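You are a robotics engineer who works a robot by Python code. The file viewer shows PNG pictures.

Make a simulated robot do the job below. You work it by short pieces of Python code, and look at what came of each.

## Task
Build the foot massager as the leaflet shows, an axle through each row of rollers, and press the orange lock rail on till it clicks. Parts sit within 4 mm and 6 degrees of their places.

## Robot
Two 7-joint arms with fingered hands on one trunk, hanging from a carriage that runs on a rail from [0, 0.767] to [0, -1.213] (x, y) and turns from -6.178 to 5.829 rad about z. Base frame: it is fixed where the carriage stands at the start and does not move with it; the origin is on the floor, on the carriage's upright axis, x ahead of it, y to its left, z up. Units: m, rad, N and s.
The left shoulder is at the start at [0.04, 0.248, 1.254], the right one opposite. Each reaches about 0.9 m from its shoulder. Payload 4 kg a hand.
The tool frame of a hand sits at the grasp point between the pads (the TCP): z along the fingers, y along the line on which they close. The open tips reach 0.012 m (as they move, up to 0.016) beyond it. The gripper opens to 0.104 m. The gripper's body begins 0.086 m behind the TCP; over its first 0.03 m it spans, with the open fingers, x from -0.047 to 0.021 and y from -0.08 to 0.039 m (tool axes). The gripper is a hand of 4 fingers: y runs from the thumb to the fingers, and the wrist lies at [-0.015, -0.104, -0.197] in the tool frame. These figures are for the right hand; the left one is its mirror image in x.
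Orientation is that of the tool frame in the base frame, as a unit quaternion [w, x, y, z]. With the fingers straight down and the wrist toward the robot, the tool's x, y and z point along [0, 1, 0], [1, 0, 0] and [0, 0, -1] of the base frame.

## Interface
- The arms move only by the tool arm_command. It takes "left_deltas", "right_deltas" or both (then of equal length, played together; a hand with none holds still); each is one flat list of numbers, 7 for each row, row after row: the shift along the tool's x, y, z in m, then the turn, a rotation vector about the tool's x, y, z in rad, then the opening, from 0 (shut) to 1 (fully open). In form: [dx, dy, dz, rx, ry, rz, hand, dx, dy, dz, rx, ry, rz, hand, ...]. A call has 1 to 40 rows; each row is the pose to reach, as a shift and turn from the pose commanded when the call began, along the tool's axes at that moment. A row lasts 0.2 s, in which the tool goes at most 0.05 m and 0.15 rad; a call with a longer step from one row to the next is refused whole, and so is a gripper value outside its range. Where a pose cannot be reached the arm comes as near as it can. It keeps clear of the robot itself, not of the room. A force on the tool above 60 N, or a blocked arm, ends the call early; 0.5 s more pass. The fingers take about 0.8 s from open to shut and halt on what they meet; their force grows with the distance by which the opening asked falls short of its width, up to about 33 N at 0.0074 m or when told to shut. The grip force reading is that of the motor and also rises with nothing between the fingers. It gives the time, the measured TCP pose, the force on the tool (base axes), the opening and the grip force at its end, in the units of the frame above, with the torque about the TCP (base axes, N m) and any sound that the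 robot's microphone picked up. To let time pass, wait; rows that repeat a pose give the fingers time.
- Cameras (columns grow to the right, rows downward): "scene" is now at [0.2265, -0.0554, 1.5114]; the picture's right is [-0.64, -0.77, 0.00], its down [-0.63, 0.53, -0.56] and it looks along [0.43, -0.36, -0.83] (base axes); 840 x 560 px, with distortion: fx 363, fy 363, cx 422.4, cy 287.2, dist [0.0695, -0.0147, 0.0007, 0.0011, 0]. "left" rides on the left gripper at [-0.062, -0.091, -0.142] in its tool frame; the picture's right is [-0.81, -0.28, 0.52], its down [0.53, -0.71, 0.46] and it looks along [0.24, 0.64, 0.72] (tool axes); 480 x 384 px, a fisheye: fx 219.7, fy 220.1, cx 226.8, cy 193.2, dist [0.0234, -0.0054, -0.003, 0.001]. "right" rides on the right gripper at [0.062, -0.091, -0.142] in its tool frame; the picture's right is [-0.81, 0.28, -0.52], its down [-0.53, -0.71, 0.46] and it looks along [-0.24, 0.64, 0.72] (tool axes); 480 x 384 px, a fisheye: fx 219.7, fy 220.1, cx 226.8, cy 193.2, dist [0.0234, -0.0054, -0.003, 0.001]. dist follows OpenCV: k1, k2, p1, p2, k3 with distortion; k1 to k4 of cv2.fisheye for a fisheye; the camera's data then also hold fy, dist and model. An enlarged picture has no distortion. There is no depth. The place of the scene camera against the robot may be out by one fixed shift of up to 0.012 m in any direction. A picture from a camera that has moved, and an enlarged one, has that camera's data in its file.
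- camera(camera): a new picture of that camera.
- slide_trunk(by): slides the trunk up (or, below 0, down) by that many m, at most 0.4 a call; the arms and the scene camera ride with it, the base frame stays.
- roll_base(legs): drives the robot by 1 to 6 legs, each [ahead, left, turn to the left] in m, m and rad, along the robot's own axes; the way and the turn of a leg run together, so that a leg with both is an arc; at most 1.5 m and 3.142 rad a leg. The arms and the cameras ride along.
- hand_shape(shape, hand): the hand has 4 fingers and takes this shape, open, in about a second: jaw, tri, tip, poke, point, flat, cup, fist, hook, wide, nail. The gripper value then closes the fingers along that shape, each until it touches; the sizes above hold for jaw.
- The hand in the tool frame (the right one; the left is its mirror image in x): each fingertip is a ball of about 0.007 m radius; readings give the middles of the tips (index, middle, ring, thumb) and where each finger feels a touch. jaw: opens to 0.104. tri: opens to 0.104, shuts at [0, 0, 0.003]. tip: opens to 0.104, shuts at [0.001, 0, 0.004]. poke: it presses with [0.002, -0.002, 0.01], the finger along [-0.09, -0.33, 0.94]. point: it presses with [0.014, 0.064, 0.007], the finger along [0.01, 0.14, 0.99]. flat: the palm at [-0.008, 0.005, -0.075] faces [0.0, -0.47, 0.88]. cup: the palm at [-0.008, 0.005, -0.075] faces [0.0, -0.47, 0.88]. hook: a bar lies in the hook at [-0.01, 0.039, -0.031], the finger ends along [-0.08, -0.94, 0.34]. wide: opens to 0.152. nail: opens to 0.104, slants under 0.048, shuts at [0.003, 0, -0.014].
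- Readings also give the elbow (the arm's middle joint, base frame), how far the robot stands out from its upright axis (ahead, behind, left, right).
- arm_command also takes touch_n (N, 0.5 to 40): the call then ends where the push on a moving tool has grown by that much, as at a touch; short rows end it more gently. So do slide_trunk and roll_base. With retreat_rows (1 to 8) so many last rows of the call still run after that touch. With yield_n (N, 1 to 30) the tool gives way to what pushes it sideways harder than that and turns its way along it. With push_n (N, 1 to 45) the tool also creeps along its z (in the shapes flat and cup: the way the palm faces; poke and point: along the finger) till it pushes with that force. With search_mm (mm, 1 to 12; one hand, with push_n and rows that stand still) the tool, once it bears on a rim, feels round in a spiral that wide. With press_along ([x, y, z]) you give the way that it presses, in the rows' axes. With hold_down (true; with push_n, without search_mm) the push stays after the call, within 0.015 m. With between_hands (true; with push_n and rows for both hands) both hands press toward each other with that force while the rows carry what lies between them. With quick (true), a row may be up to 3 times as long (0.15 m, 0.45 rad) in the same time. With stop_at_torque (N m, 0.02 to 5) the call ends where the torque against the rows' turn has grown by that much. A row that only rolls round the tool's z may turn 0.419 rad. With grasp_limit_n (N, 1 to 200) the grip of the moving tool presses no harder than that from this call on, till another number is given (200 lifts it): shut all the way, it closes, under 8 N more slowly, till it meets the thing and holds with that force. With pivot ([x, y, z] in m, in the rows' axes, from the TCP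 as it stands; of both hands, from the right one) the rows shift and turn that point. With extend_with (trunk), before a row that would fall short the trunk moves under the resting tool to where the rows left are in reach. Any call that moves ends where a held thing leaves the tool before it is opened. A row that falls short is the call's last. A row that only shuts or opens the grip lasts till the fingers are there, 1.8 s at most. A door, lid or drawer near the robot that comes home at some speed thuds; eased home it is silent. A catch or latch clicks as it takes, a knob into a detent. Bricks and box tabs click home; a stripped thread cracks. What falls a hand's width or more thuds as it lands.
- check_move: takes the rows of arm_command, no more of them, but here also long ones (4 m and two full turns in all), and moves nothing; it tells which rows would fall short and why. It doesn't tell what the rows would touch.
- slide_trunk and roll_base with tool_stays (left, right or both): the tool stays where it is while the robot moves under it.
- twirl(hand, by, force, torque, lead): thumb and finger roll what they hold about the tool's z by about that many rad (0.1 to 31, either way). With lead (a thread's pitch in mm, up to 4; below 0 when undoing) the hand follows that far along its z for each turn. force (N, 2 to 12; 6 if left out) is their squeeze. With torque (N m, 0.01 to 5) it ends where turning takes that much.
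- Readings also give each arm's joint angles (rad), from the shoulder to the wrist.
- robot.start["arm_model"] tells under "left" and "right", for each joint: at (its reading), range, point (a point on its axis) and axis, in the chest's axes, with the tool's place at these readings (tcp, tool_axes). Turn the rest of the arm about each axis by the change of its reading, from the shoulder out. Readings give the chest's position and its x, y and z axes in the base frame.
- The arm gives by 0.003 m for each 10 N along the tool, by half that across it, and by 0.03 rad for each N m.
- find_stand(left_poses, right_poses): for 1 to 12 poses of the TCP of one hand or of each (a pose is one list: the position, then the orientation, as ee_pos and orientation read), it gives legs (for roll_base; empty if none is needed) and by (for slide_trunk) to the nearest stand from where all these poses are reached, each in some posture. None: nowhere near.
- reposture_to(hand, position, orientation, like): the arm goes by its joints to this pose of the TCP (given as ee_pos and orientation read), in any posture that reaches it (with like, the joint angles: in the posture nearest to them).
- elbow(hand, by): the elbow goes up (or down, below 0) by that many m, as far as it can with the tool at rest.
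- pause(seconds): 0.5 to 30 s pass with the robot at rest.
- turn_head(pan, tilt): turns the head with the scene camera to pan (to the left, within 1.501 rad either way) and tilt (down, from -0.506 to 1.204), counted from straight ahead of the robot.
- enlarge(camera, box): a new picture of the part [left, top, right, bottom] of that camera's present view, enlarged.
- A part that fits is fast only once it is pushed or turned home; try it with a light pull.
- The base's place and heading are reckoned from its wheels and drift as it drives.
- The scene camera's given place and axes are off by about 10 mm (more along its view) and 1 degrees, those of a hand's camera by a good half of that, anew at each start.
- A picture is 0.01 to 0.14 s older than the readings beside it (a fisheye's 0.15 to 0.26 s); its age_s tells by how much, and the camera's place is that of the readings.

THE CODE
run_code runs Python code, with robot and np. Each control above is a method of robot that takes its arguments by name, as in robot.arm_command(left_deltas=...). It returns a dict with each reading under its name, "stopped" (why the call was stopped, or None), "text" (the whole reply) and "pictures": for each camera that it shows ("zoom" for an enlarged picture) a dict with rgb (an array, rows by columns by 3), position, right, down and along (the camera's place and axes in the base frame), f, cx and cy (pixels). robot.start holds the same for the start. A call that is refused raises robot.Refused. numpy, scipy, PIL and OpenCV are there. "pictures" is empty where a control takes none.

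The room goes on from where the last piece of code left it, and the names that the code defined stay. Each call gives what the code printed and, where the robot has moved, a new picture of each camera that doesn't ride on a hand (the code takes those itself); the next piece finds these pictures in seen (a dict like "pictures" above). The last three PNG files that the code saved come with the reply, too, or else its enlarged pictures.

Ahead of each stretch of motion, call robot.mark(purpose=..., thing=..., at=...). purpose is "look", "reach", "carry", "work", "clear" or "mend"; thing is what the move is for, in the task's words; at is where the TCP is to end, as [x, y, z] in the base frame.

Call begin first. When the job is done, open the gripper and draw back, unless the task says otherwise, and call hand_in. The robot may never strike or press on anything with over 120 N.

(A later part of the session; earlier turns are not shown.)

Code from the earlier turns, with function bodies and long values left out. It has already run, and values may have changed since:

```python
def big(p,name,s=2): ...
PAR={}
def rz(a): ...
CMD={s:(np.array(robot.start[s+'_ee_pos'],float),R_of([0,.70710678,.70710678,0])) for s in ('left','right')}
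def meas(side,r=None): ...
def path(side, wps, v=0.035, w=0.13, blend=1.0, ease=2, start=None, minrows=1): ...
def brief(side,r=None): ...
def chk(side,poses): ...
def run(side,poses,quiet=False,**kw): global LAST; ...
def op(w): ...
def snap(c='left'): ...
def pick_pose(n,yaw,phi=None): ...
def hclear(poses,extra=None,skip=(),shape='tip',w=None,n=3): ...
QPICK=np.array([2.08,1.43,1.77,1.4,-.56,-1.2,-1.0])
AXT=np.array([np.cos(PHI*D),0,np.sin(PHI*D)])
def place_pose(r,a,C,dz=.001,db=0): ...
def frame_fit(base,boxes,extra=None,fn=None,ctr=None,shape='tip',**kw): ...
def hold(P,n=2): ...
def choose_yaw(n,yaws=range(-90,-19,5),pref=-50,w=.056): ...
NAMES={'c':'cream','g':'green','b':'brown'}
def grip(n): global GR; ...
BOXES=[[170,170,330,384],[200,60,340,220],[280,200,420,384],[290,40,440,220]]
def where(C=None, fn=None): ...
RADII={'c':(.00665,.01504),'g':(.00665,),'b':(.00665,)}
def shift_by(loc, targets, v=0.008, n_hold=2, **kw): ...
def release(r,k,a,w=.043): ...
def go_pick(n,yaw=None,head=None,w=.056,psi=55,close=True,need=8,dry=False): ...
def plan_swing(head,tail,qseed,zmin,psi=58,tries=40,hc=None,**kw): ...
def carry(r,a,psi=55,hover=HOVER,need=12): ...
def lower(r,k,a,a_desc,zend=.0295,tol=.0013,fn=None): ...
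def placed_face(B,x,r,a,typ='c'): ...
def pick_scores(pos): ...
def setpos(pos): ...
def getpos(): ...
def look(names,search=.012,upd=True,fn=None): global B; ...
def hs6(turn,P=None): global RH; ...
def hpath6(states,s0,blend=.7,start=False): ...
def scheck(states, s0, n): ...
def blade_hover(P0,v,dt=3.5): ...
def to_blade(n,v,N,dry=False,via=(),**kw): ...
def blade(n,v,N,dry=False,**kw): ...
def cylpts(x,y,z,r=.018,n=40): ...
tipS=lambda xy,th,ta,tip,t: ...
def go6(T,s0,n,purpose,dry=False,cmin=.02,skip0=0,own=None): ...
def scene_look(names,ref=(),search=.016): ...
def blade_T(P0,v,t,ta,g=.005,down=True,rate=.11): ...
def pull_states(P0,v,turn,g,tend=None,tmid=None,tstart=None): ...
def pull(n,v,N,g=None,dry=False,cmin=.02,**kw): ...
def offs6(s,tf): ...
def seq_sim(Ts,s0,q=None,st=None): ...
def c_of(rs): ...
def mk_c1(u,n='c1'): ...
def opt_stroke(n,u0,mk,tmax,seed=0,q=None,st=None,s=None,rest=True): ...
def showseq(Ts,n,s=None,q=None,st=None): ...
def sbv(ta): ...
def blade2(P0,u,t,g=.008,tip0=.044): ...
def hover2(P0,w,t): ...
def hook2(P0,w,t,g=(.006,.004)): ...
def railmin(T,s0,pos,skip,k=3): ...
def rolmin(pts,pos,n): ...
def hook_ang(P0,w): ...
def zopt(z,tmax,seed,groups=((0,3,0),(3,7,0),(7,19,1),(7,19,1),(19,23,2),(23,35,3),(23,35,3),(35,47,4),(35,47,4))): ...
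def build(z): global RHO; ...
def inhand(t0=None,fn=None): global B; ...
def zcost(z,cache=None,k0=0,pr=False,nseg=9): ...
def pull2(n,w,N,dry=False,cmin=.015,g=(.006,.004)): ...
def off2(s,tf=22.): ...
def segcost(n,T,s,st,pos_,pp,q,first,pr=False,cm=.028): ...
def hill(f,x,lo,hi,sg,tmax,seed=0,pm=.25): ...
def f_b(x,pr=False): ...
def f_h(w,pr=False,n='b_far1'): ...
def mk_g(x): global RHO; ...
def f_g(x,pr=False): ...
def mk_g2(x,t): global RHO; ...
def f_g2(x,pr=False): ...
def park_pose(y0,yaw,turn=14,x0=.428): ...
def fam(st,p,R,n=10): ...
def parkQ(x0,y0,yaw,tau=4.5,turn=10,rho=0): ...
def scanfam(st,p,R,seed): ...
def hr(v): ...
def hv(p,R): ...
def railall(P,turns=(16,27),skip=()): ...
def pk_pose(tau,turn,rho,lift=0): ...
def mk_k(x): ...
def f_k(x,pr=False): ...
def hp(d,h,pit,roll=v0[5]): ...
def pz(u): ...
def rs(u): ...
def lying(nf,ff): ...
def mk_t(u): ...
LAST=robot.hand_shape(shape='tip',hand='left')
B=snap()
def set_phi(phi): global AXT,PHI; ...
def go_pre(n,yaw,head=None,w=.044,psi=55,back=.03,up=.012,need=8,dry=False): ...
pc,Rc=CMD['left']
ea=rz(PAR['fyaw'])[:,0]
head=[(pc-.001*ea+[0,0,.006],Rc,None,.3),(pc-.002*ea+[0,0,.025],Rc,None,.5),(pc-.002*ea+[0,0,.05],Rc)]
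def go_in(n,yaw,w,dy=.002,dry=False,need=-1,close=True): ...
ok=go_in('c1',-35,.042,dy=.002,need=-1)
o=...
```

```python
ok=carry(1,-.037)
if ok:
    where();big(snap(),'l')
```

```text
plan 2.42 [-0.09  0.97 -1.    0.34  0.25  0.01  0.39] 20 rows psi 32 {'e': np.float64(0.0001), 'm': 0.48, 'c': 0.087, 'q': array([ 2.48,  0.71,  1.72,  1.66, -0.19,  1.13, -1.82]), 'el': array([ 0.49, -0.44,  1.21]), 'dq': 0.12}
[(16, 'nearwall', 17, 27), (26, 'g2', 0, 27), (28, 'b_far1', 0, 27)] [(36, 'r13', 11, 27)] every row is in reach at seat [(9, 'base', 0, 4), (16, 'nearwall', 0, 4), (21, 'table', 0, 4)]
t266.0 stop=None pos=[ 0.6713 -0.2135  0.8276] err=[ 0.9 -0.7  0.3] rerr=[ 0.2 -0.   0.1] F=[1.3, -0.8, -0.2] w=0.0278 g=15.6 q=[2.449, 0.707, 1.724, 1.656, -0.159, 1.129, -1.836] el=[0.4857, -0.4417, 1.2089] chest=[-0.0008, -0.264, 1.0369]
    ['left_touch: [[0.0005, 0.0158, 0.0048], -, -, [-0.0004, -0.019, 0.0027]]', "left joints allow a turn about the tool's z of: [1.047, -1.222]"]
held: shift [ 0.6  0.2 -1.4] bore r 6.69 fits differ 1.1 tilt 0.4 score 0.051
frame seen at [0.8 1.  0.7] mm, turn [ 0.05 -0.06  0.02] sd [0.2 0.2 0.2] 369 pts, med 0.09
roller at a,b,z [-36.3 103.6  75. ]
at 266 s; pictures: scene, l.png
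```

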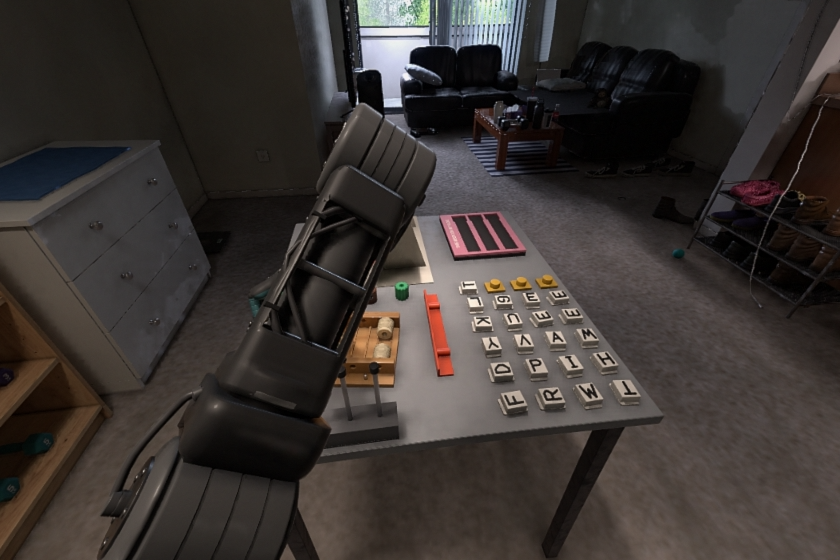

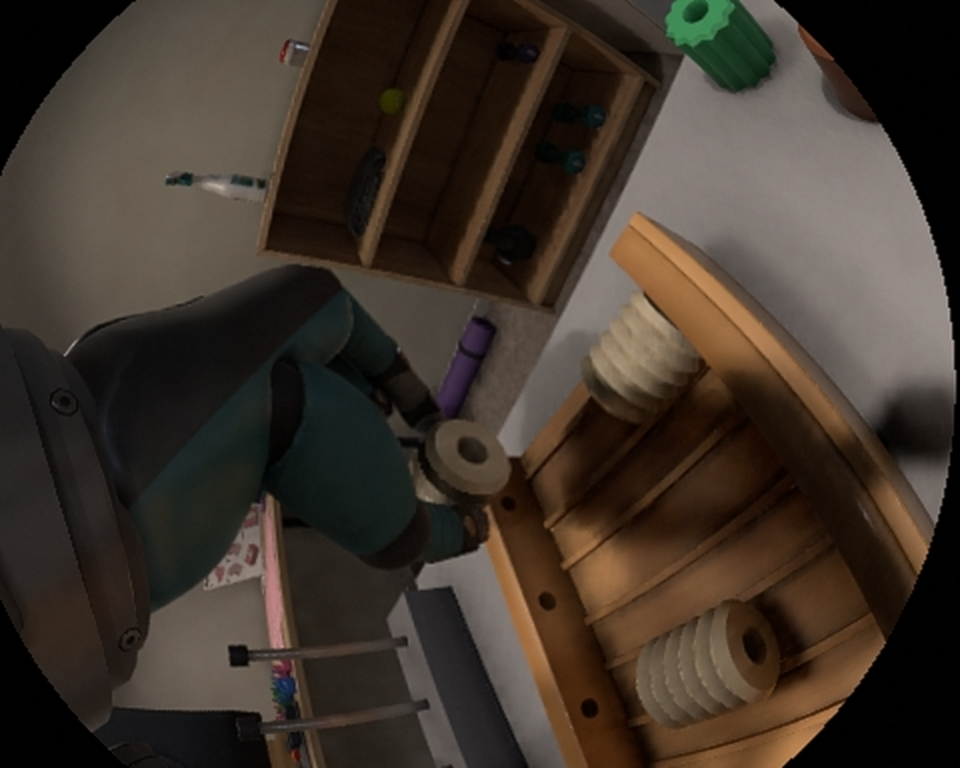

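```python
loc=lower(1,1,a=-.0406,a_desc=-.0375,zend=.0305)
print(loc)
big(snap(),'l')
```

```text
held: shift [0. 0. 0.] bore r 6.67 fits differ 1.0 tilt 0.4 score 0.053
frame seen at [0.8 1.  0.7] mm, turn [ 0.06 -0.06  0.01] sd [0.2 0.2 0.2] 367 pts, med 0.09
roller at a,b,z [-36.4 103.6  75. ]
t268.1 stop=None pos=[ 0.6666 -0.2135  0.7827] err=[ 0.3 -1.9 -0.1] rerr=[ 0.3 -0.2  0.1] F=[0.1, -1.2, -0.7] w=0.0278 g=15.4 q=[2.396, 0.777, 1.803, 1.653, -0.157, 1.063, -1.777] el=[0.5019, -0.4406, 1.1876] chest=[-0.0008, -0.264, 1.0369]
    ['left_touch: [[0.0003, 0.0157, 0.0047], -, -, [0.0002, -0.0191, 0.0026]]', "left joints allow a turn about the tool's z of: [1.047, -1.396]"]
frame seen at [ 0.6 -0.3  0.9] mm, turn [ 0.03 -0.05  0.03] sd [0.2 0.1 0.2] 240 pts, med 0.13
roller at a,b,z [-41.  104.2  29.9]
[-0.04102706  0.10415451  0.02985492]
at 268 s; pictures: scene, l.png
```

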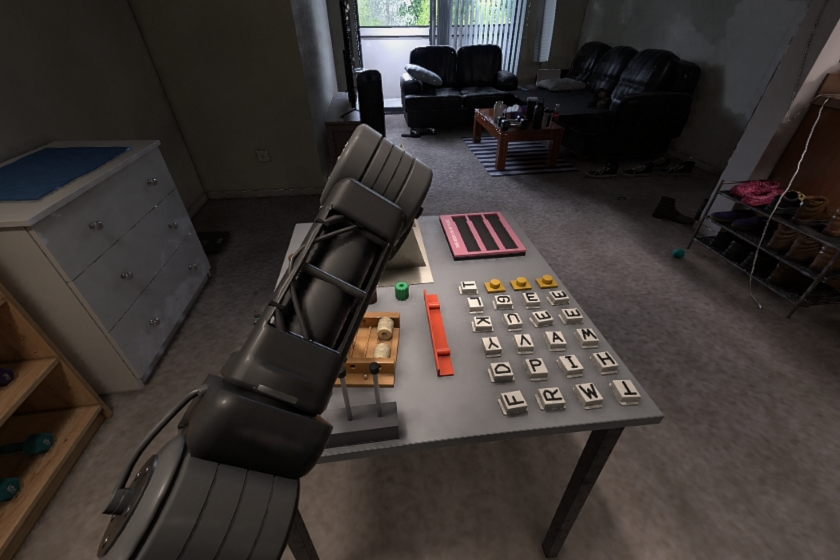

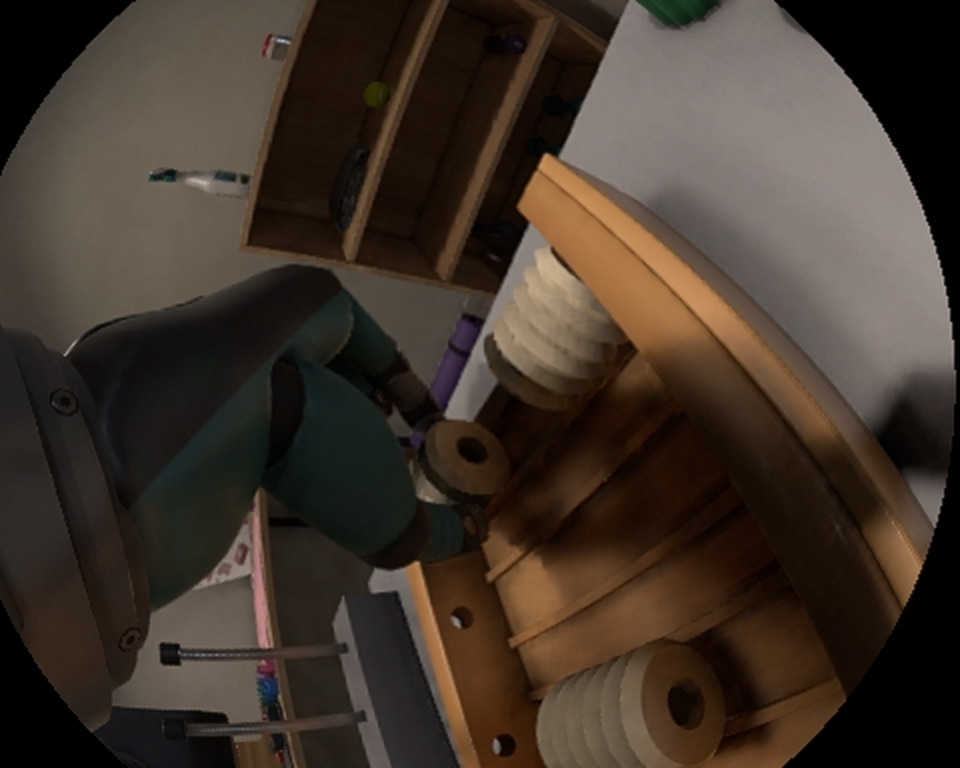

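```python
release(1,1,-.041)
brief('left')
ok=go_pick('g3')
big(snap(),'l')
```

```text
t269.3 stop=None pos=[ 0.6664 -0.2135  0.7826] err=[ 0.1 -1.1 -0.1] rerr=[ 0.2 -0.1  0. ] F=[0.2, -0.2, -0.8] w=0.0422 g=0.1 q=[2.396, 0.777, 1.803, 1.653, -0.157, 1.063, -1.777] el=[0.5019, -0.4406, 1.1876] chest=[-0.0009, -0.264, 1.0369]
    ["left joints allow a turn about the tool's z of: [1.047, -1.396]"]
yaw (-50, (25, 'b3', 0, 4), 0.505)
plan 1.7 [ 0.5   1.   -1.   -0.42 -0.32  0.58 -0.15] 25 rows psi 52 {'e': np.float64(0.0001), 'm': 0.53, 'c': 0.098, 'q': array([ 2.24,  1.21,  1.63,  1.65, -0.46, -1.14, -0.97]), 'el': array([ 0.57, -0.36,  1.09]), 'dq': 0.17}
[(11, 'table', 22, 4), (19, 'r11', 0, 4), (25, 'b3', 22, 4)] [(20, 'r11', 0, 4)] every row is in reach
t276.4 stop=None pos=[ 0.8783 -0.1769  0.772 ] err=[ 0.6  0.3 -1.4] rerr=[0.  0.3 0.1] F=[0.5, 0.4, 0.5] w=0.0283 g=14.7 q=[2.21, 1.21, 1.653, 1.644, -0.461, -1.134, -0.956] el=[0.5638, -0.3615, 1.0864] chest=[-0.0009, -0.264, 1.0369]
    ['left_touch: [[0.0012, 0.0162, 0.002], -, -, [-0.0011, -0.0185, 0.0027]]', "left joints allow a turn about the tool's z of: [2.094, -2.618]"]
centre in tool [-0.9 -2.4  3.5] bore r 6.65 0.059
at 276 s; pictures: scene, l.png
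```

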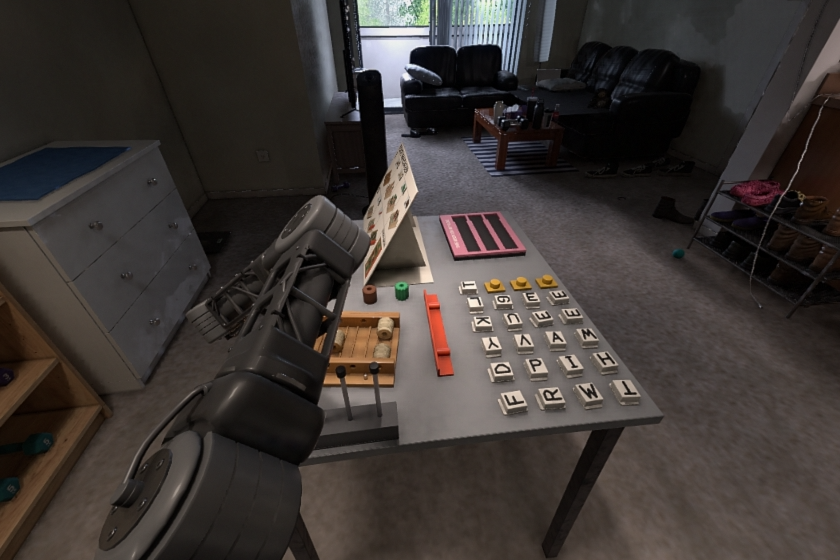

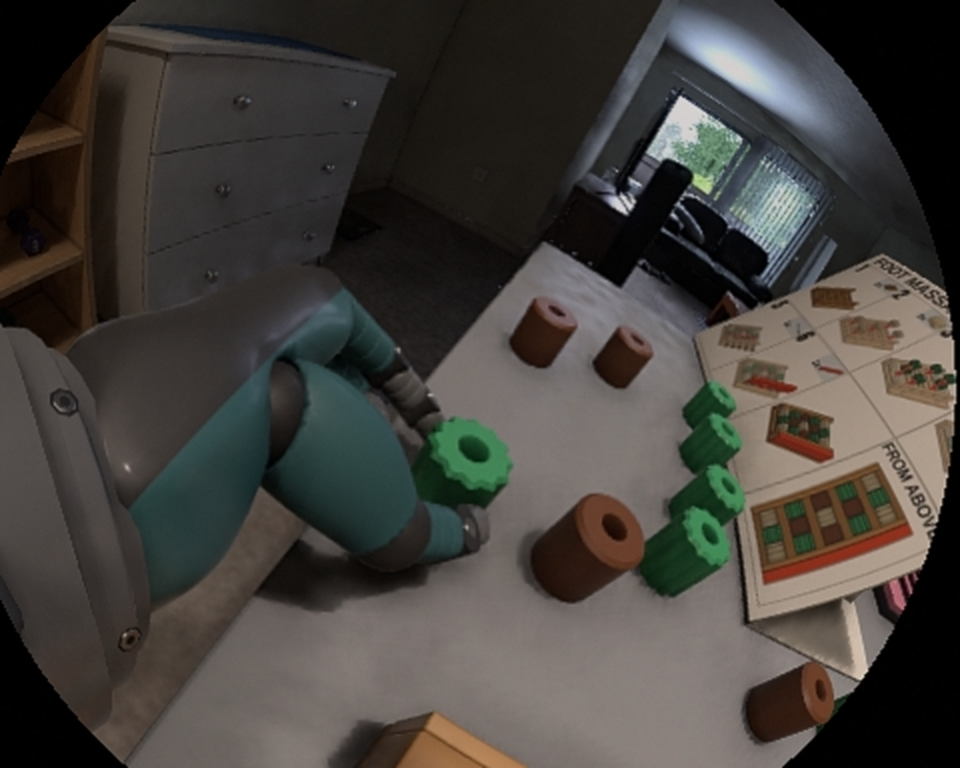

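```python
print(RADII,BOXES)
ok=carry(5,-.0005)
if ok:
    where();big(snap(),'l')
```

```text
{'c': (0.00665, 0.01504), 'g': (0.00665,), 'b': (0.00665, 0.016)} [[170, 170, 330, 384], [200, 60, 340, 220], [280, 200, 420, 384], [290, 40, 440, 220]]
plan 1.92 [ 0.81  1.   -0.58 -1.    0.48  0.45 -0.06] 25 rows psi 49 {'e': np.float64(0.0001), 'm': 0.49, 'c': 0.079, 'q': array([ 2.02,  0.47,  1.97,  1.39,  0.24,  1.51, -1.8 ]), 'el': array([ 0.43, -0.55,  1.15]), 'dq': 0.19}
[(11, 'r51', 22, 27), (12, 'r53', 22, 25), (40, 'b3', 0, 27)] [(38, 'r53', 17, 26)] every row is in reach at seat [(10, 'base', 0, 4), (12, 'r53', 0, 5), (13, 'r51', 0, 4)]
t282.0 stop=None pos=[ 0.6719 -0.4239  0.8279] err=[-0.9 -0.1 -0.2] rerr=[-0.3  0.1  0. ] F=[-0.2, 0.1, -0.4] w=0.0274 g=14.6 q=[2.028, 0.48, 1.969, 1.388, 0.237, 1.515, -1.799] el=[0.4309, -0.5448, 1.1476] chest=[0.0001, -0.2642, 1.0356]
    ['left_touch: [[0.0007, 0.016, 0.0045], -, -, [-0.0001, -0.019, 0.0028]]', "left joints allow a turn about the tool's z of: [1.396, -0.698]"]
held: shift [ 0.4  0.7 -1.7] bore r 6.69 fits differ 0.2 tilt 0.2 score 0.056
frame seen at [ 0.5 -1.9  0.6] mm, turn [-0.02 -0.04  0.03] sd [0.2 0.2 0.3] 374 pts, med 0.1
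roller at a,b,z [  -1.6 -102.8   74.8]
at 282 s; pictures: scene, l.png
```

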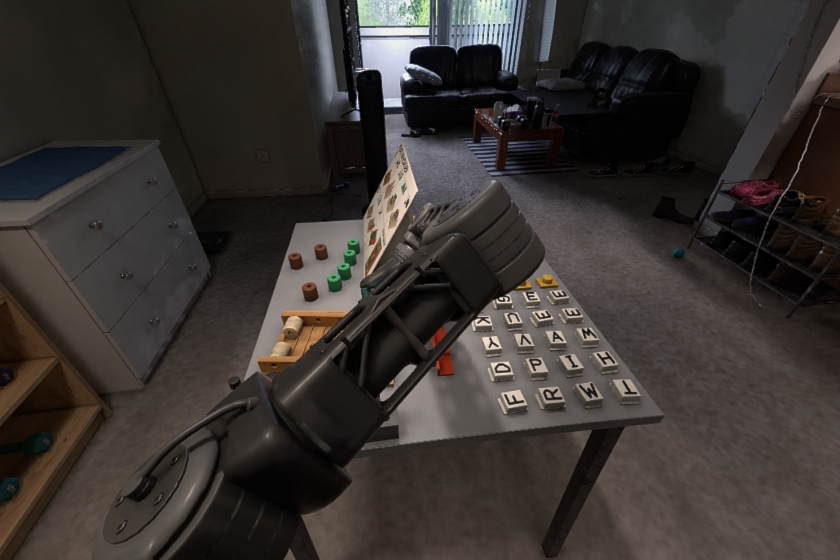

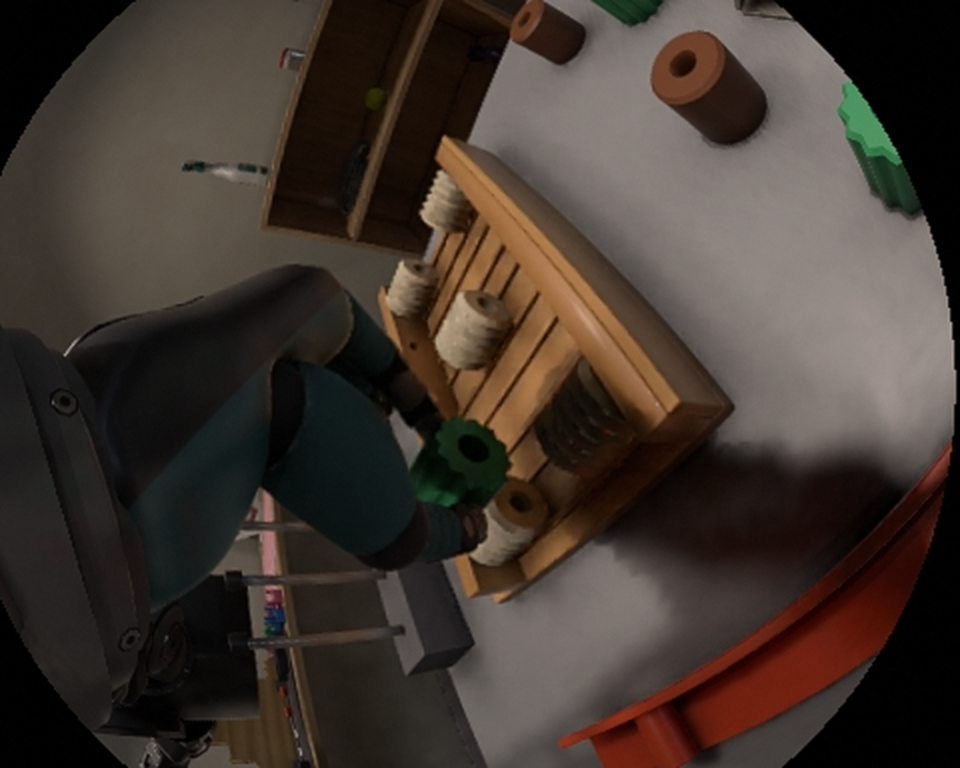

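```python
loc,C,x=where();B=snap();print(placed_face(B,x,5,-.041))
def lower2(r,k,a,zend=.031,tol=.0013,C=None,b_off=0,touch=4):
    b=(3-r)*PAR['P']+b_off;loc,C,x=where(C)
    if abs(loc[0]-a)>.008 or abs(loc[1]-b)>.008: print('!! far off');return None
    ok=shift_by(loc,[(a,b,min(loc[2]-.005,.069)),(a,b,zend+.010),(a,b,zend)],touch_n=touch)
    loc,C,x=where(C);F_=np.array(LAST['left_wrist_force'])
    if not ok or np.linalg.norm(F_)>5: print('!! force',F_);return None
    return loc
loc=lower2(5,2,a=-.0002,zend=.031)
big(snap(),'l')
```

```text
held: shift [-0.1 -0.2 -0.2] bore r 6.66 fits differ 0.2 tilt 0.1 score 0.055
frame seen at [ 0.5 -1.9  0.6] mm, turn [-0.02 -0.04  0.03] sd [0.2 0.2 0.3] 374 pts, med 0.1
roller at a,b,z [  -1.4 -103.    74.9]
(array([ -40.5, -105.2,   29.4]), 0.05, 0.032)
held: shift [0. 0. 0.] bore r 6.66 fits differ 0.4 tilt 0.2 score 0.055
frame seen at [ 0.5 -1.9  0.5] mm, turn [-0.02 -0.03  0.03] sd [0.2 0.2 0.3] 374 pts, med 0.1
roller at a,b,z [  -1.4 -103.    74.9]
t284.4 stop=None pos=[ 0.6742 -0.4256  0.7837] err=[ 0.4 -0.5 -0.5] rerr=[-0.1  0.1  0.1] F=[0.8, -0.1, -0.9] w=0.0274 g=15.4 q=[1.953, 0.518, 2.046, 1.361, 0.269, 1.464, -1.763] el=[0.4417, -0.5478, 1.1228] chest=[0.0001, -0.2642, 1.0356]
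    ['left_touch: [[0.0013, 0.0164, 0.0039], -, -, [0.0001, -0.0191, 0.0031]]', "left joints allow a turn about the tool's z of: [1.571, -0.698]"]
frame seen at [ 0.4 -0.5  0.7] mm, turn [-0.03 -0.04  0.02] sd [0.3 0.3 0.3] 254 pts, med 0.1
roller at a,b,z [   1.5 -105.7   30.5]
at 284 s; pictures: scene, l.png
```

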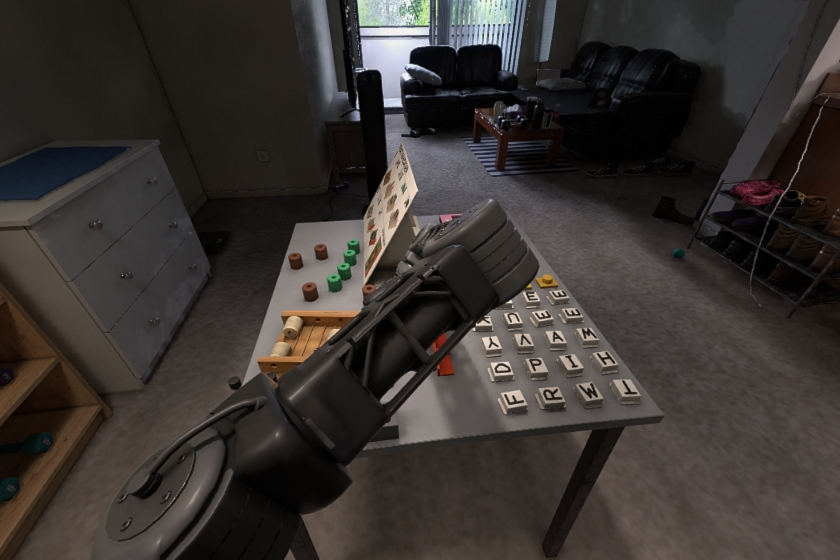

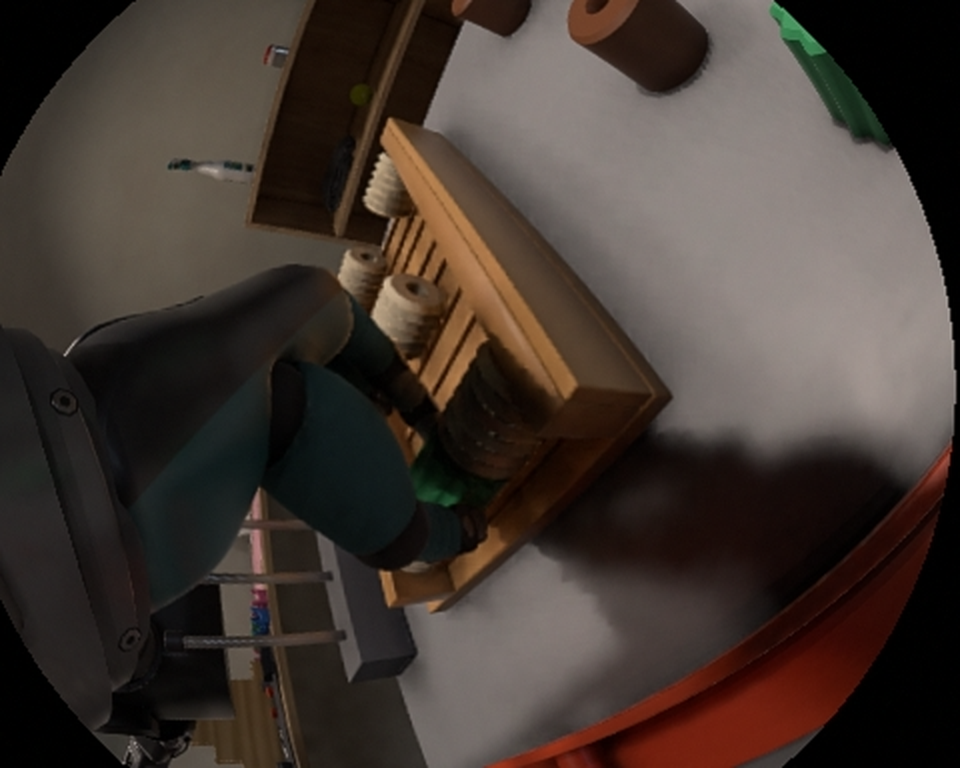

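```python
release(5,2,.001)
brief('left')
o=scene_look(['g5','g4','g2','g1','b3','b_far1','b_far2'],ref=());pos=getpos();print({k:np.round((v-pos[k])*1000,1) for k,v in o.items()})
print(pick_scores(pos))
for n in ('g6','g5','g4','g2','g1'):
  for phi in (33,45):
    set_phi(phi);print(n,phi,end=' ');choose_yaw(n,yaws=range(-100,31,5),w=.05)
set_phi(33)
```

```text
t285.6 stop=None pos=[ 0.6742 -0.4255  0.7839] err=[ 0.2 -0.3 -0.2] rerr=[-0.1  0.1  0. ] F=[0.7, -0.6, -0.4] w=0.0422 g=0.1 q=[1.953, 0.518, 2.046, 1.361, 0.269, 1.464, -1.763] el=[0.4417, -0.5478, 1.1228] chest=[0.0001, -0.2642, 1.0356]
    ["left joints allow a turn about the tool's z of: [1.571, -0.698]"]
g5 [4.  4.9] 0.057 6.5 ok | g4 [4.8 5.2] 0.058 6.5 ok | g2 [5.1 5.2] 0.057 6.5 ok | g1 [5.4 4.9] 0.056 6.5 ok | b3 [4.2 4.9] 0.059 6.5 ok | b_far1 [5.5 5.7] 0.054 6.5 ok | b_far2 [4.3 4.9] 0.052 6.5 ok | 
{'g5': array([4. , 4.9]), 'g4': array([4.8, 5.2]), 'g2': array([5.1, 5.2]), 'g1': array([5.4, 4.9]), 'b3': array([4.2, 4.9]), 'b_far1': array([5.5, 5.7]), 'b_far2': array([4.3, 4.9])}
[('g6', 0.019312916673089993, 25.0, 33), ('g5', 0.006637035579421471, -85.0, 45), ('g4', 0.011441940885095106, -90.0, 33), ('g2', 0.01726888748975311, -40.0, 33), ('g1', 0.007187436940056484, -35.0, 33), ('b3', 0.05483738967626621, -100.0, 33), ('b_far2', 0.04499382692526659, -40.0, 33), ('b_far1', 0.04898049664238013, -30.0, 33), ('b4', 0.017595756536379528, -50.0, 45)]
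g6 33 yaw (25, (10, 'rail', 0, 5), 0.624)
g6 45 yaw (-10, (13, 'b4', 0, 2), 0.526)
g5 33 yaw (-85, (1, 'b3', 0, 6), 0.595)
g5 45 yaw (-85, (7, 'b3', 1, 8), 0.582)
g4 33 yaw (-55, (-5, 'g5', 1, 5), 0.56)
g4 45 yaw (-50, (3, 'g5', 0, 8), 0.557)
g2 33 yaw (-40, (0, 'g4', 0, 6), 0.61)
g2 45 yaw (-35, (11, 'g4', 1, 8), 0.62)
g1 33 yaw (-30, (0, 'g2', 0, 6), 0.67)
g1 45 yaw (-40, (5, 'g2', 1, 5), 0.681)
at 286 s; pictures: scene, 1106_zoom.png, 1107_zoom.png, 1108_zoom.png
```

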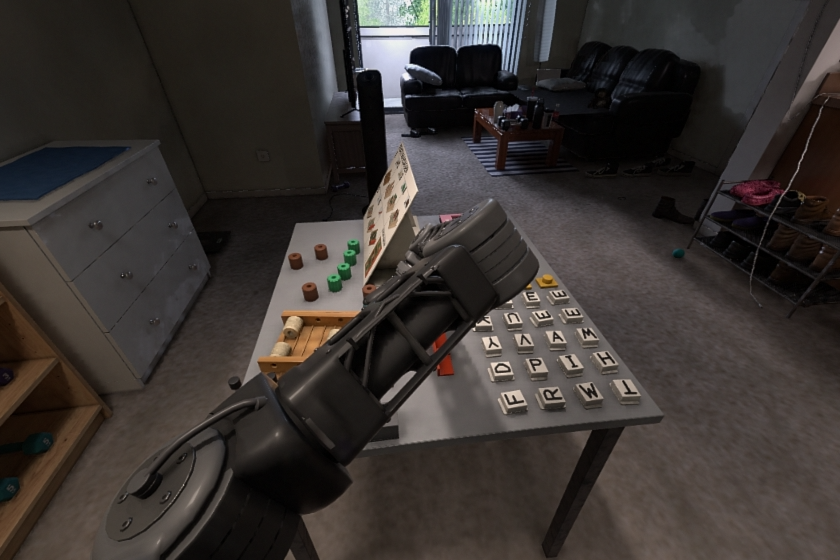

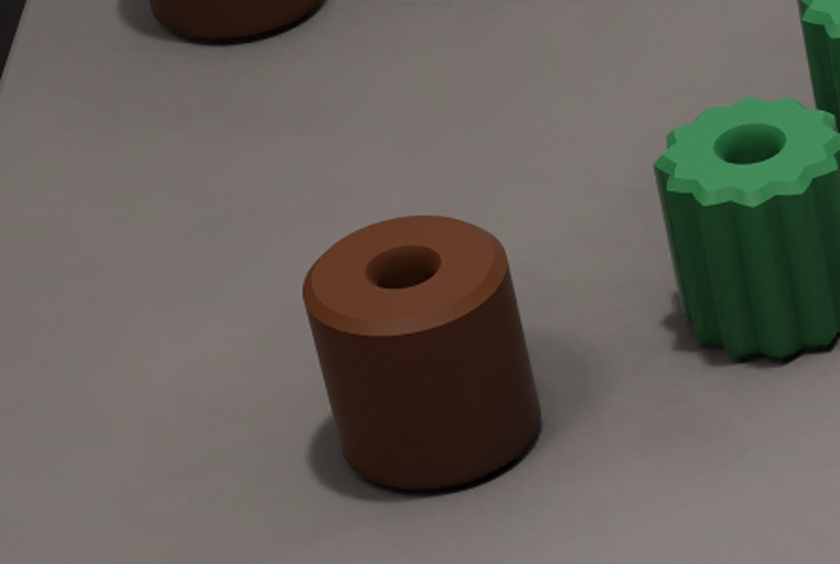

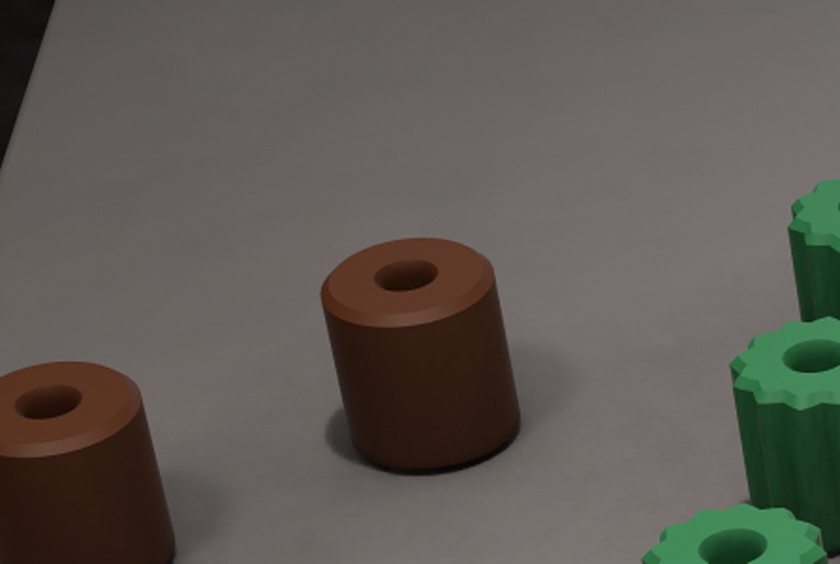

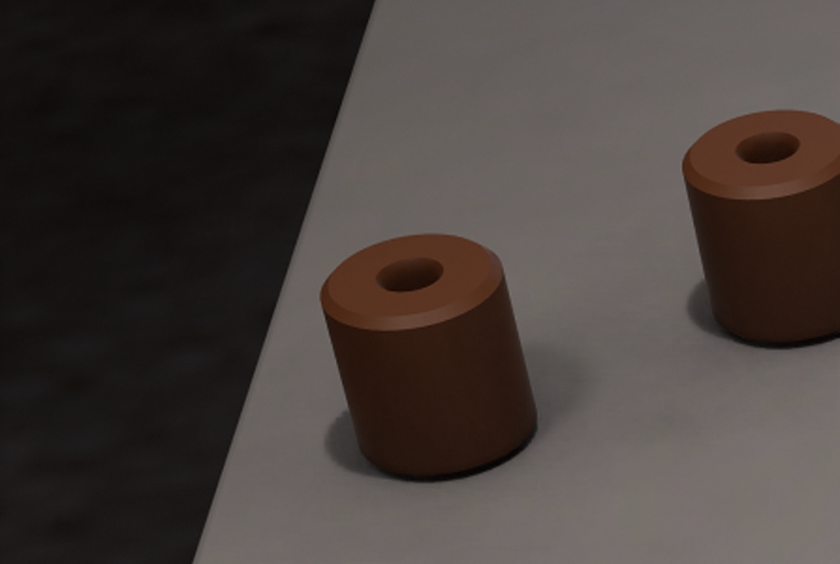

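```python
set_phi(45)
for y in (-25,-20,-15,-10,-5):
    pk,R=pick_pose('g6',y);pk=pk+.002*R[:,1]
    ps=[(pk-d*R[:,2]+[0,0,d*.25],R,op(.052)) for d in (0,.015,.03,.05)]
    print(y,hclear(ps,skip=('g6','table'),w=.052,n=4))
ok=go_pick('g6',yaw=-15,w=.052)
big(snap(),'l')
```

```text
-25 [(11, 'b4', 0, 2), (17, 'farwall', 0, 10), (21, 'rail', 0, 5), (23, 'leaflet', 0, 0)]
-20 [(11, 'b4', 0, 2), (16, 'farwall', 0, 23), (19, 'rail', 0, 5), (25, 'leaflet', 0, 0)]
-15 [(12, 'b4', 0, 2), (15, 'farwall', 0, 23), (17, 'rail', 0, 5), (28, 'leaflet', 0, 0)]
-10 [(14, 'b4', 0, 2), (14, 'farwall', 0, 23), (15, 'rail', 0, 5), (30, 'leaflet', 0, 0)]
-5 [(14, 'farwall', 0, 23), (14, 'rail', 0, 5), (16, 'b4', 0, 2), (31, 'r53', 2, 22)]
plan 1.71 [-0.24  0.54 -0.13 -0.04  0.45 -0.07 -0.22] 20 rows psi 70 {'e': np.float64(0.0001), 'm': 0.51, 'c': 0.095, 'q': array([ 1.65,  0.26,  1.98,  1.61,  0.62,  0.28, -1.11]), 'el': array([ 0.37, -0.6 ,  1.05]), 'dq': 0.14}
[(11, 'table', 17, 4), (13, 'b4', 17, 2), (16, 'farwall', 17, 23)] [(20, 'r53', 1, 4)] every row is in reach
t291.5 stop=None pos=[ 0.8546 -0.4775  0.7739] err=[-0.5 -1.7 -0. ] rerr=[ 0.2  0.1 -0.1] F=[-0.2, 0.5, 0.1] w=0.0277 g=14.3 q=[1.655, 0.258, 1.981, 1.613, 0.627, 0.283, -1.11] el=[0.367, -0.5992, 1.0512] chest=[0.0001, -0.2642, 1.0356]
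    ['left_touch: [[-0.0015, 0.0152, 0.004], -, -, [-0.0002, -0.0204, 0.0038]]', "left joints allow a turn about the tool's z of: [5.585, -4.363]"]
centre in tool [1.5 0.2 2.9] bore r 6.71 0.058
at 292 s; pictures: scene, l.png
```

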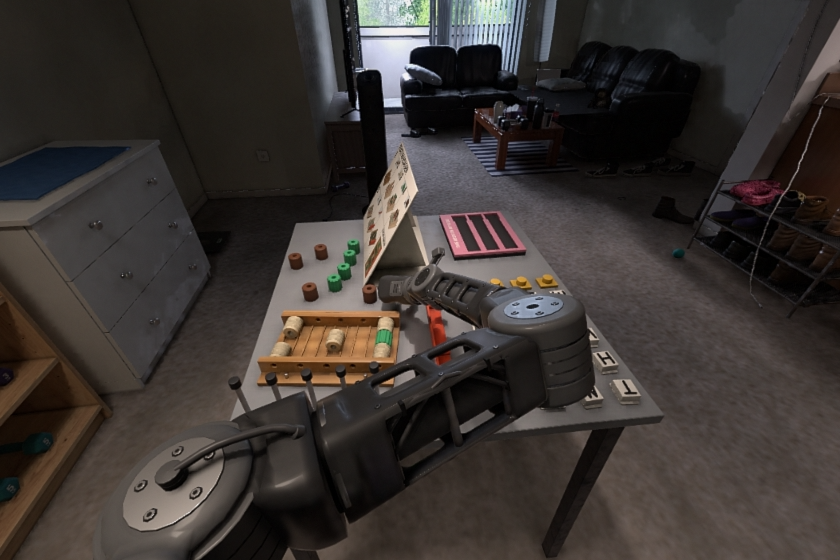

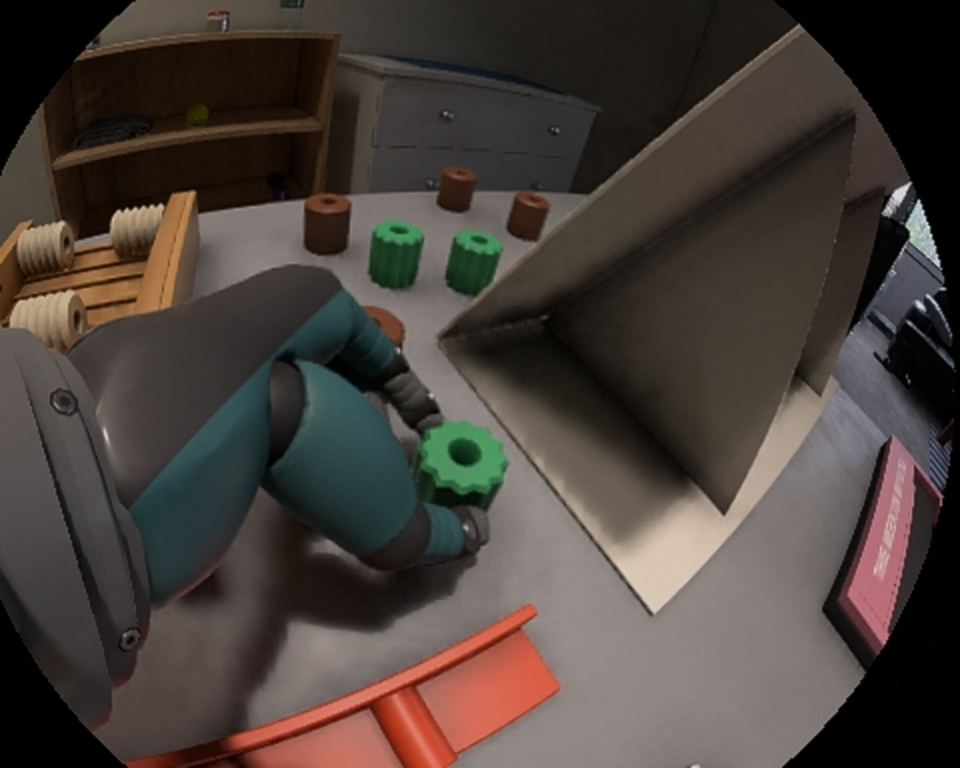

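```python
ok=carry(4,-.037)
if ok:
    where();big(snap(),'l')
```

```text
plan 1.18 [-0.38  0.43  0.04  0.01  0.21 -0.2  -0.01] 17 rows psi 46 {'e': np.float64(0.0001), 'm': 0.46, 'c': 0.088, 'q': array([ 2.06,  0.56,  1.98,  1.45,  0.13,  1.54, -1.93]), 'el': array([ 0.45, -0.53,  1.15]), 'dq': 0.13}
[(16, 'nearwall', 14, 27), (25, 'farwall', 6, 27), (25, 'r51', 14, 4)] [(25, 'farwall', 4, 27)] every row is in reach at seat [(-6, 'r51', 0, 5), (-4, 'r32', 0, 1), (-4, 'r52', 0, 5)]
t295.5 stop=None pos=[ 0.6462 -0.3672  0.8264] err=[-0.2 -0.1  0.7] rerr=[-0.3 -0.  -0.1] F=[0.2, 1.0, -1.3] w=0.0263 g=15.4 q=[2.059, 0.56, 1.976, 1.452, 0.129, 1.541, -1.934] el=[0.4539, -0.5276, 1.15] chest=[0.0001, -0.2642, 1.0356]
    ['left_touch: [[0.0005, 0.0151, 0.0042], -, -, [-0.0021, -0.0197, 0.0031]]', "left joints allow a turn about the tool's z of: [1.396, -0.698]"]
held: shift [-0.8 -1.   0.9] bore r 6.62 fits differ 1.6 tilt 1.3 score 0.053
frame seen at [ 1.7 -0.4  1.5] mm, turn [-0.09 -0.04 -0.12] sd [0.1 0.1 0.2] 487 pts, med 0.12
roller at a,b,z [-39.  -51.4  71.9]
at 296 s; pictures: scene, l.png
```

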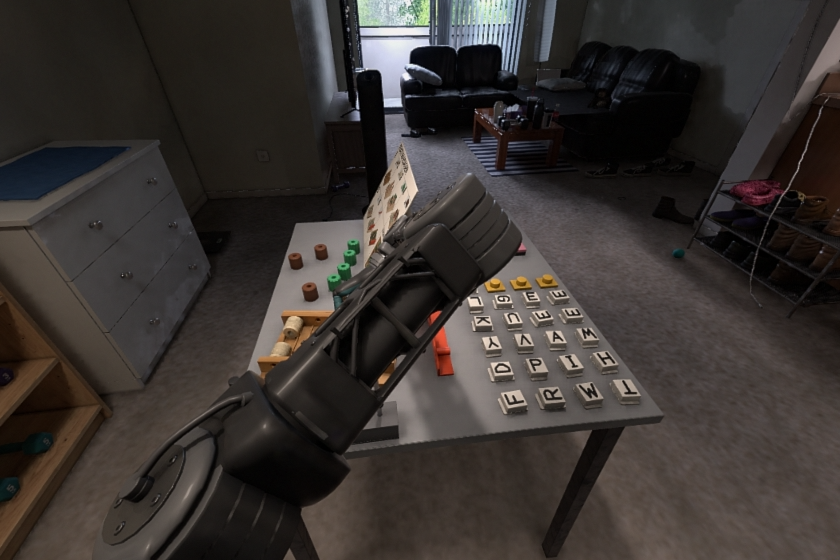

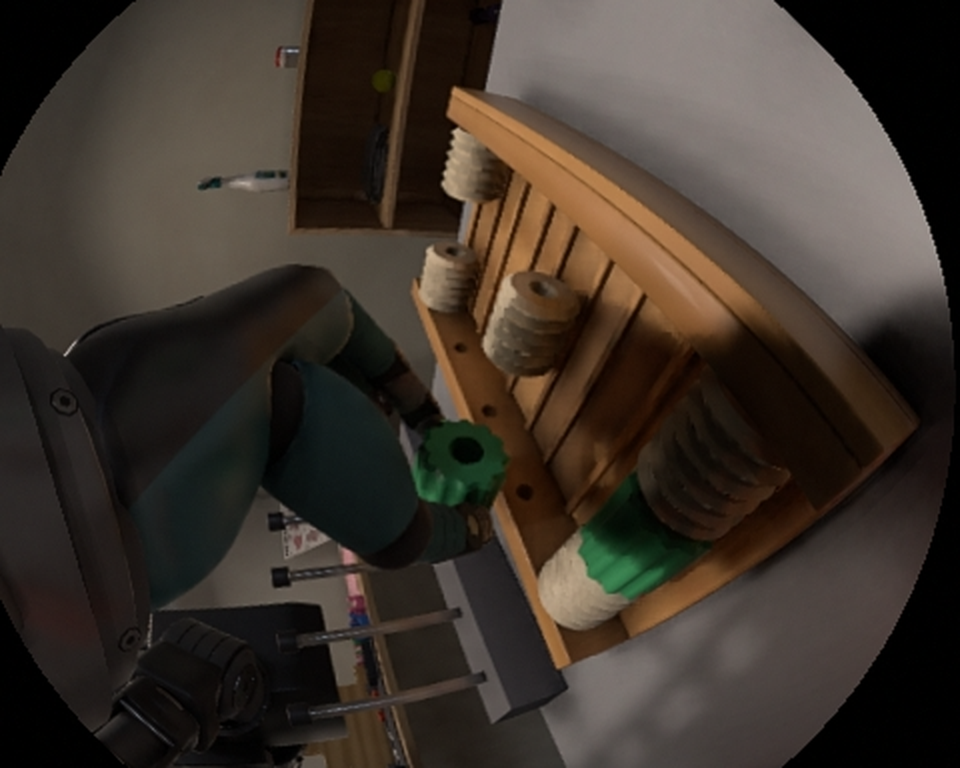

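```python
print([l for l in LAST['text'].split('\n') if 'left' in l and ('tip' in l or 'touch' in l)])
C=GR['top']+.019*AXT;print(C)
for dz in (.001,.003,.005,.007,.009):
    for w in (.028,.036,.040):
        print(dz,w,hclear([(place_pose(4,-.0405,C,dz)[0],place_pose(4,-.0405,C)[1],0)],w=w,n=3))
```

```text
['left_shape: tip', 'left_fingertips: [[0.0004, 0.0193, 0.0049], [0.0075, -0.0022, -0.0598], [0.0248, -0.0041, -0.0661], [-0.0018, -0.025, 0.0026]]', 'left_touch: [[0.0005, 0.0151, 0.0042], -, -, [-0.0021, -0.0197, 0.0031]]']
[ 0.00064329 -0.00082734  0.00381138]
0.001 0.028 [(1, 'r51', 0, 5), (2, 'r32', 0, 2), (4, 'r52', 0, 5)]
0.001 0.036 [(-2, 'r51', 0, 5), (1, 'r32', 0, 2), (1, 'r52', 0, 5)]
0.001 0.04 [(-4, 'r51', 0, 5), (0, 'r32', 0, 2), (0, 'r52', 0, 5)]
0.003 0.028 [(2, 'r51', 0, 5), (3, 'r32', 0, 2), (5, 'r52', 0, 5)]
0.003 0.036 [(-1, 'r51', 0, 5), (2, 'r32', 0, 2), (2, 'r52', 0, 5)]
0.003 0.04 [(-3, 'r51', 0, 5), (1, 'r32', 0, 1), (1, 'r52', 0, 5)]
0.005 0.028 [(3, 'r51', 0, 5), (5, 'r32', 0, 2), (6, 'r52', 0, 5)]
0.005 0.036 [(0, 'r51', 0, 5), (3, 'r32', 0, 1), (3, 'r52', 0, 5)]
0.005 0.04 [(-2, 'r51', 0, 5), (2, 'r32', 0, 1), (2, 'r52', 0, 5)]
0.007 0.028 [(4, 'r51', 0, 5), (7, 'r32', 0, 2), (7, 'r52', 0, 5)]
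0.007 0.036 [(1, 'r51', 0, 5), (4, 'r32', 0, 1), (4, 'r52', 0, 5)]
0.007 0.04 [(0, 'r51', 0, 5), (3, 'r32', 0, 1), (3, 'r52', 0, 5)]
0.009 0.028 [(6, 'r51', 0, 5), (8, 'r32', 0, 1), (8, 'r52', 0, 5)]
0.009 0.036 [(3, 'r51', 0, 5), (5, 'r32', 0, 1), (5, 'r52', 0, 5)]
0.009 0.04 [(1, 'r51', 0, 4), (4, 'r32', 0, 1), (4, 'r52', 0, 5)]
at 296 s; pictures: none, as the robot has not moved
```

```python
def lower3(r,k,a,a_desc,zend=.033,C=None,b_off=0,touch=4):
    b=(3-r)*PAR['P']+b_off;loc,C,x=where(C)
    if abs(loc[0]-a_desc)>.008 or abs(loc[1]-b)>.008: print('!! far off');return None
    ok=shift_by(loc,[(a_desc,b,min(loc[2]-.005,.068)),(a_desc,b,zend+.009),(a,b,zend)],touch_n=touch)
    loc,C,x=where(C);F_=np.array(LAST['left_wrist_force'])
    if not ok or np.linalg.norm(F_)>5: print('!! force',F_);return None
    return loc
loc=lower3(4,1,a=-.0406,a_desc=-.038,zend=.033,b_off=.0008)
big(snap(),'l')
```

```text
held: shift [0.  0.1 0.1] bore r 6.62 fits differ 1.4 tilt 1.3 score 0.054
frame seen at [ 1.7 -0.4  1.5] mm, turn [-0.09 -0.04 -0.11] sd [0.1 0.1 0.2] 488 pts, med 0.12
roller at a,b,z [-39.1 -51.3  71.8]
t297.7 stop=None pos=[ 0.6434 -0.3667  0.7886] err=[-1.5  0.1  1.8] rerr=[-0.3 -0.  -0.1] F=[-0.4, -0.7, 1.1] w=0.0258 g=15.1 q=[1.995, 0.6, 2.051, 1.431, 0.154, 1.496, -1.897] el=[0.4647, -0.5292, 1.1264] chest=[0.0001, -0.2642, 1.0356]
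    ['left_touch: [[-0.0005, 0.0153, 0.0041], -, -, [-0.0002, -0.0194, 0.003]]', "left joints allow a turn about the tool's z of: [1.396, -0.698]"]
frame seen at [ 0.9 -1.9  1.6] mm, turn [ 0.02 -0.05  0.01] sd [0.2 0.2 0.2] 271 pts, med 0.15
roller at a,b,z [-41.4 -49.7  33.9]
at 298 s; pictures: scene, l.png
```

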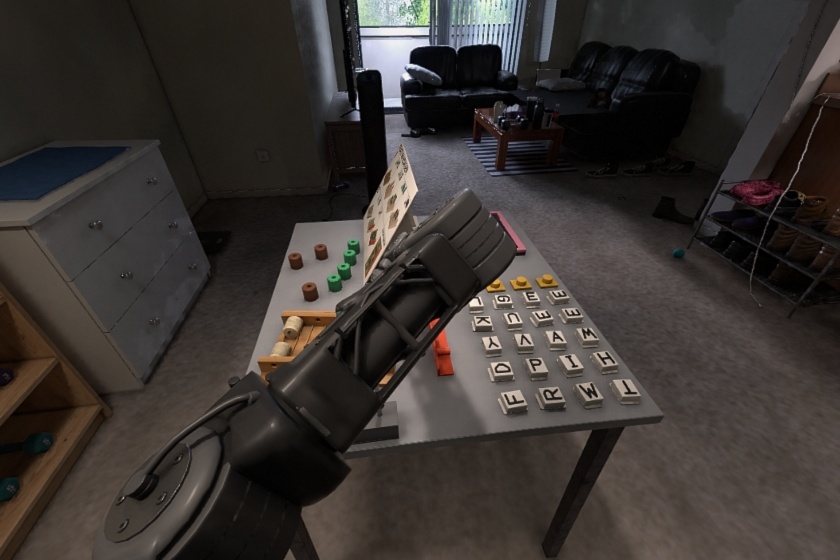

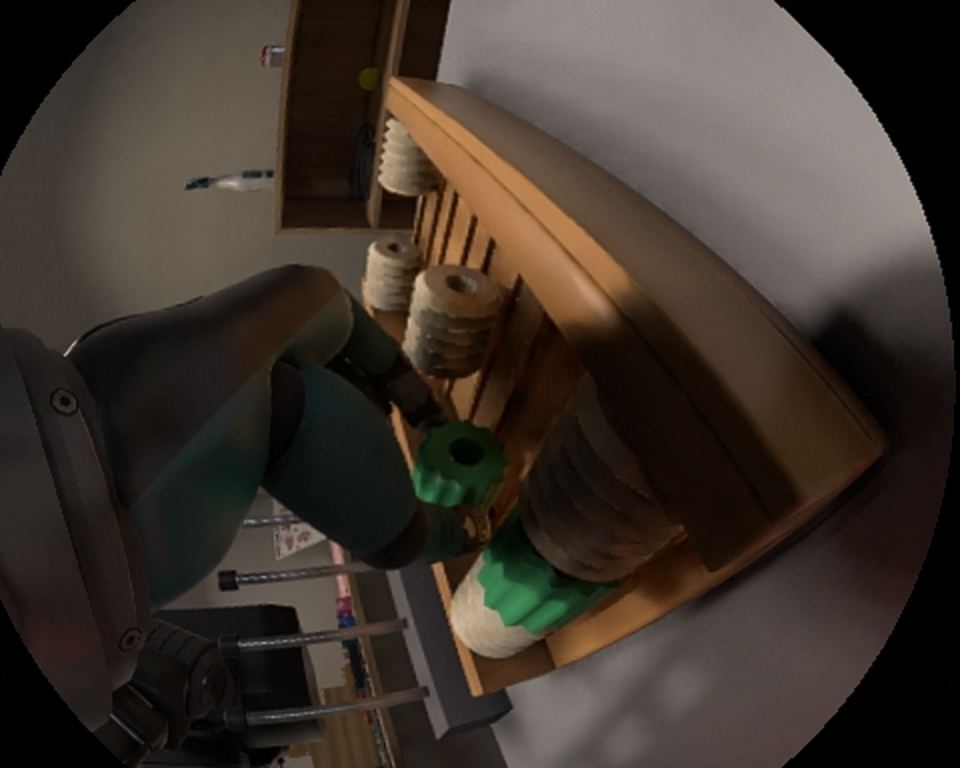

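```python
release(4,1,-.041,w=.041)
brief('left');print(LAST['left_fingertips'])
B=snap();x=frame_fit(B,BOXES);print(placed_face(B,x,4,-.041,'g'))
big(B,'l')
```

```text
t299.0 stop=None pos=[ 0.6454 -0.3673  0.7889] err=[ 0.3 -0.3  1.2] rerr=[-0.1 -0.1  0. ] F=[-0.4, -1.4, 1.4] w=0.0429 g=0.0 q=[1.995, 0.599, 2.051, 1.431, 0.154, 1.496, -1.895] el=[0.4605, -0.5275, 1.1263] chest=[0.0002, -0.2644, 1.0357]
    ['left_touch: [[-0.0037, 0.0394, -0.0198], -, -, -]', "left joints allow a turn about the tool's z of: [1.396, -0.698]"]
[[0.0002, 0.0278, 0.0037], [0.009, -0.0036, -0.0478], [0.025, -0.0061, -0.0562], [-0.0008, -0.0293, 0.0032]]
frame seen at [ 1.  -0.2  1.7] mm, turn [-0.05 -0.02 -0.01] sd [0.2 0.2 0.2] 271 pts, med 0.17
(array([-38.4, -52.7,  29.9]), 0.051, 0.018)
at 299 s; pictures: scene, l.png
```

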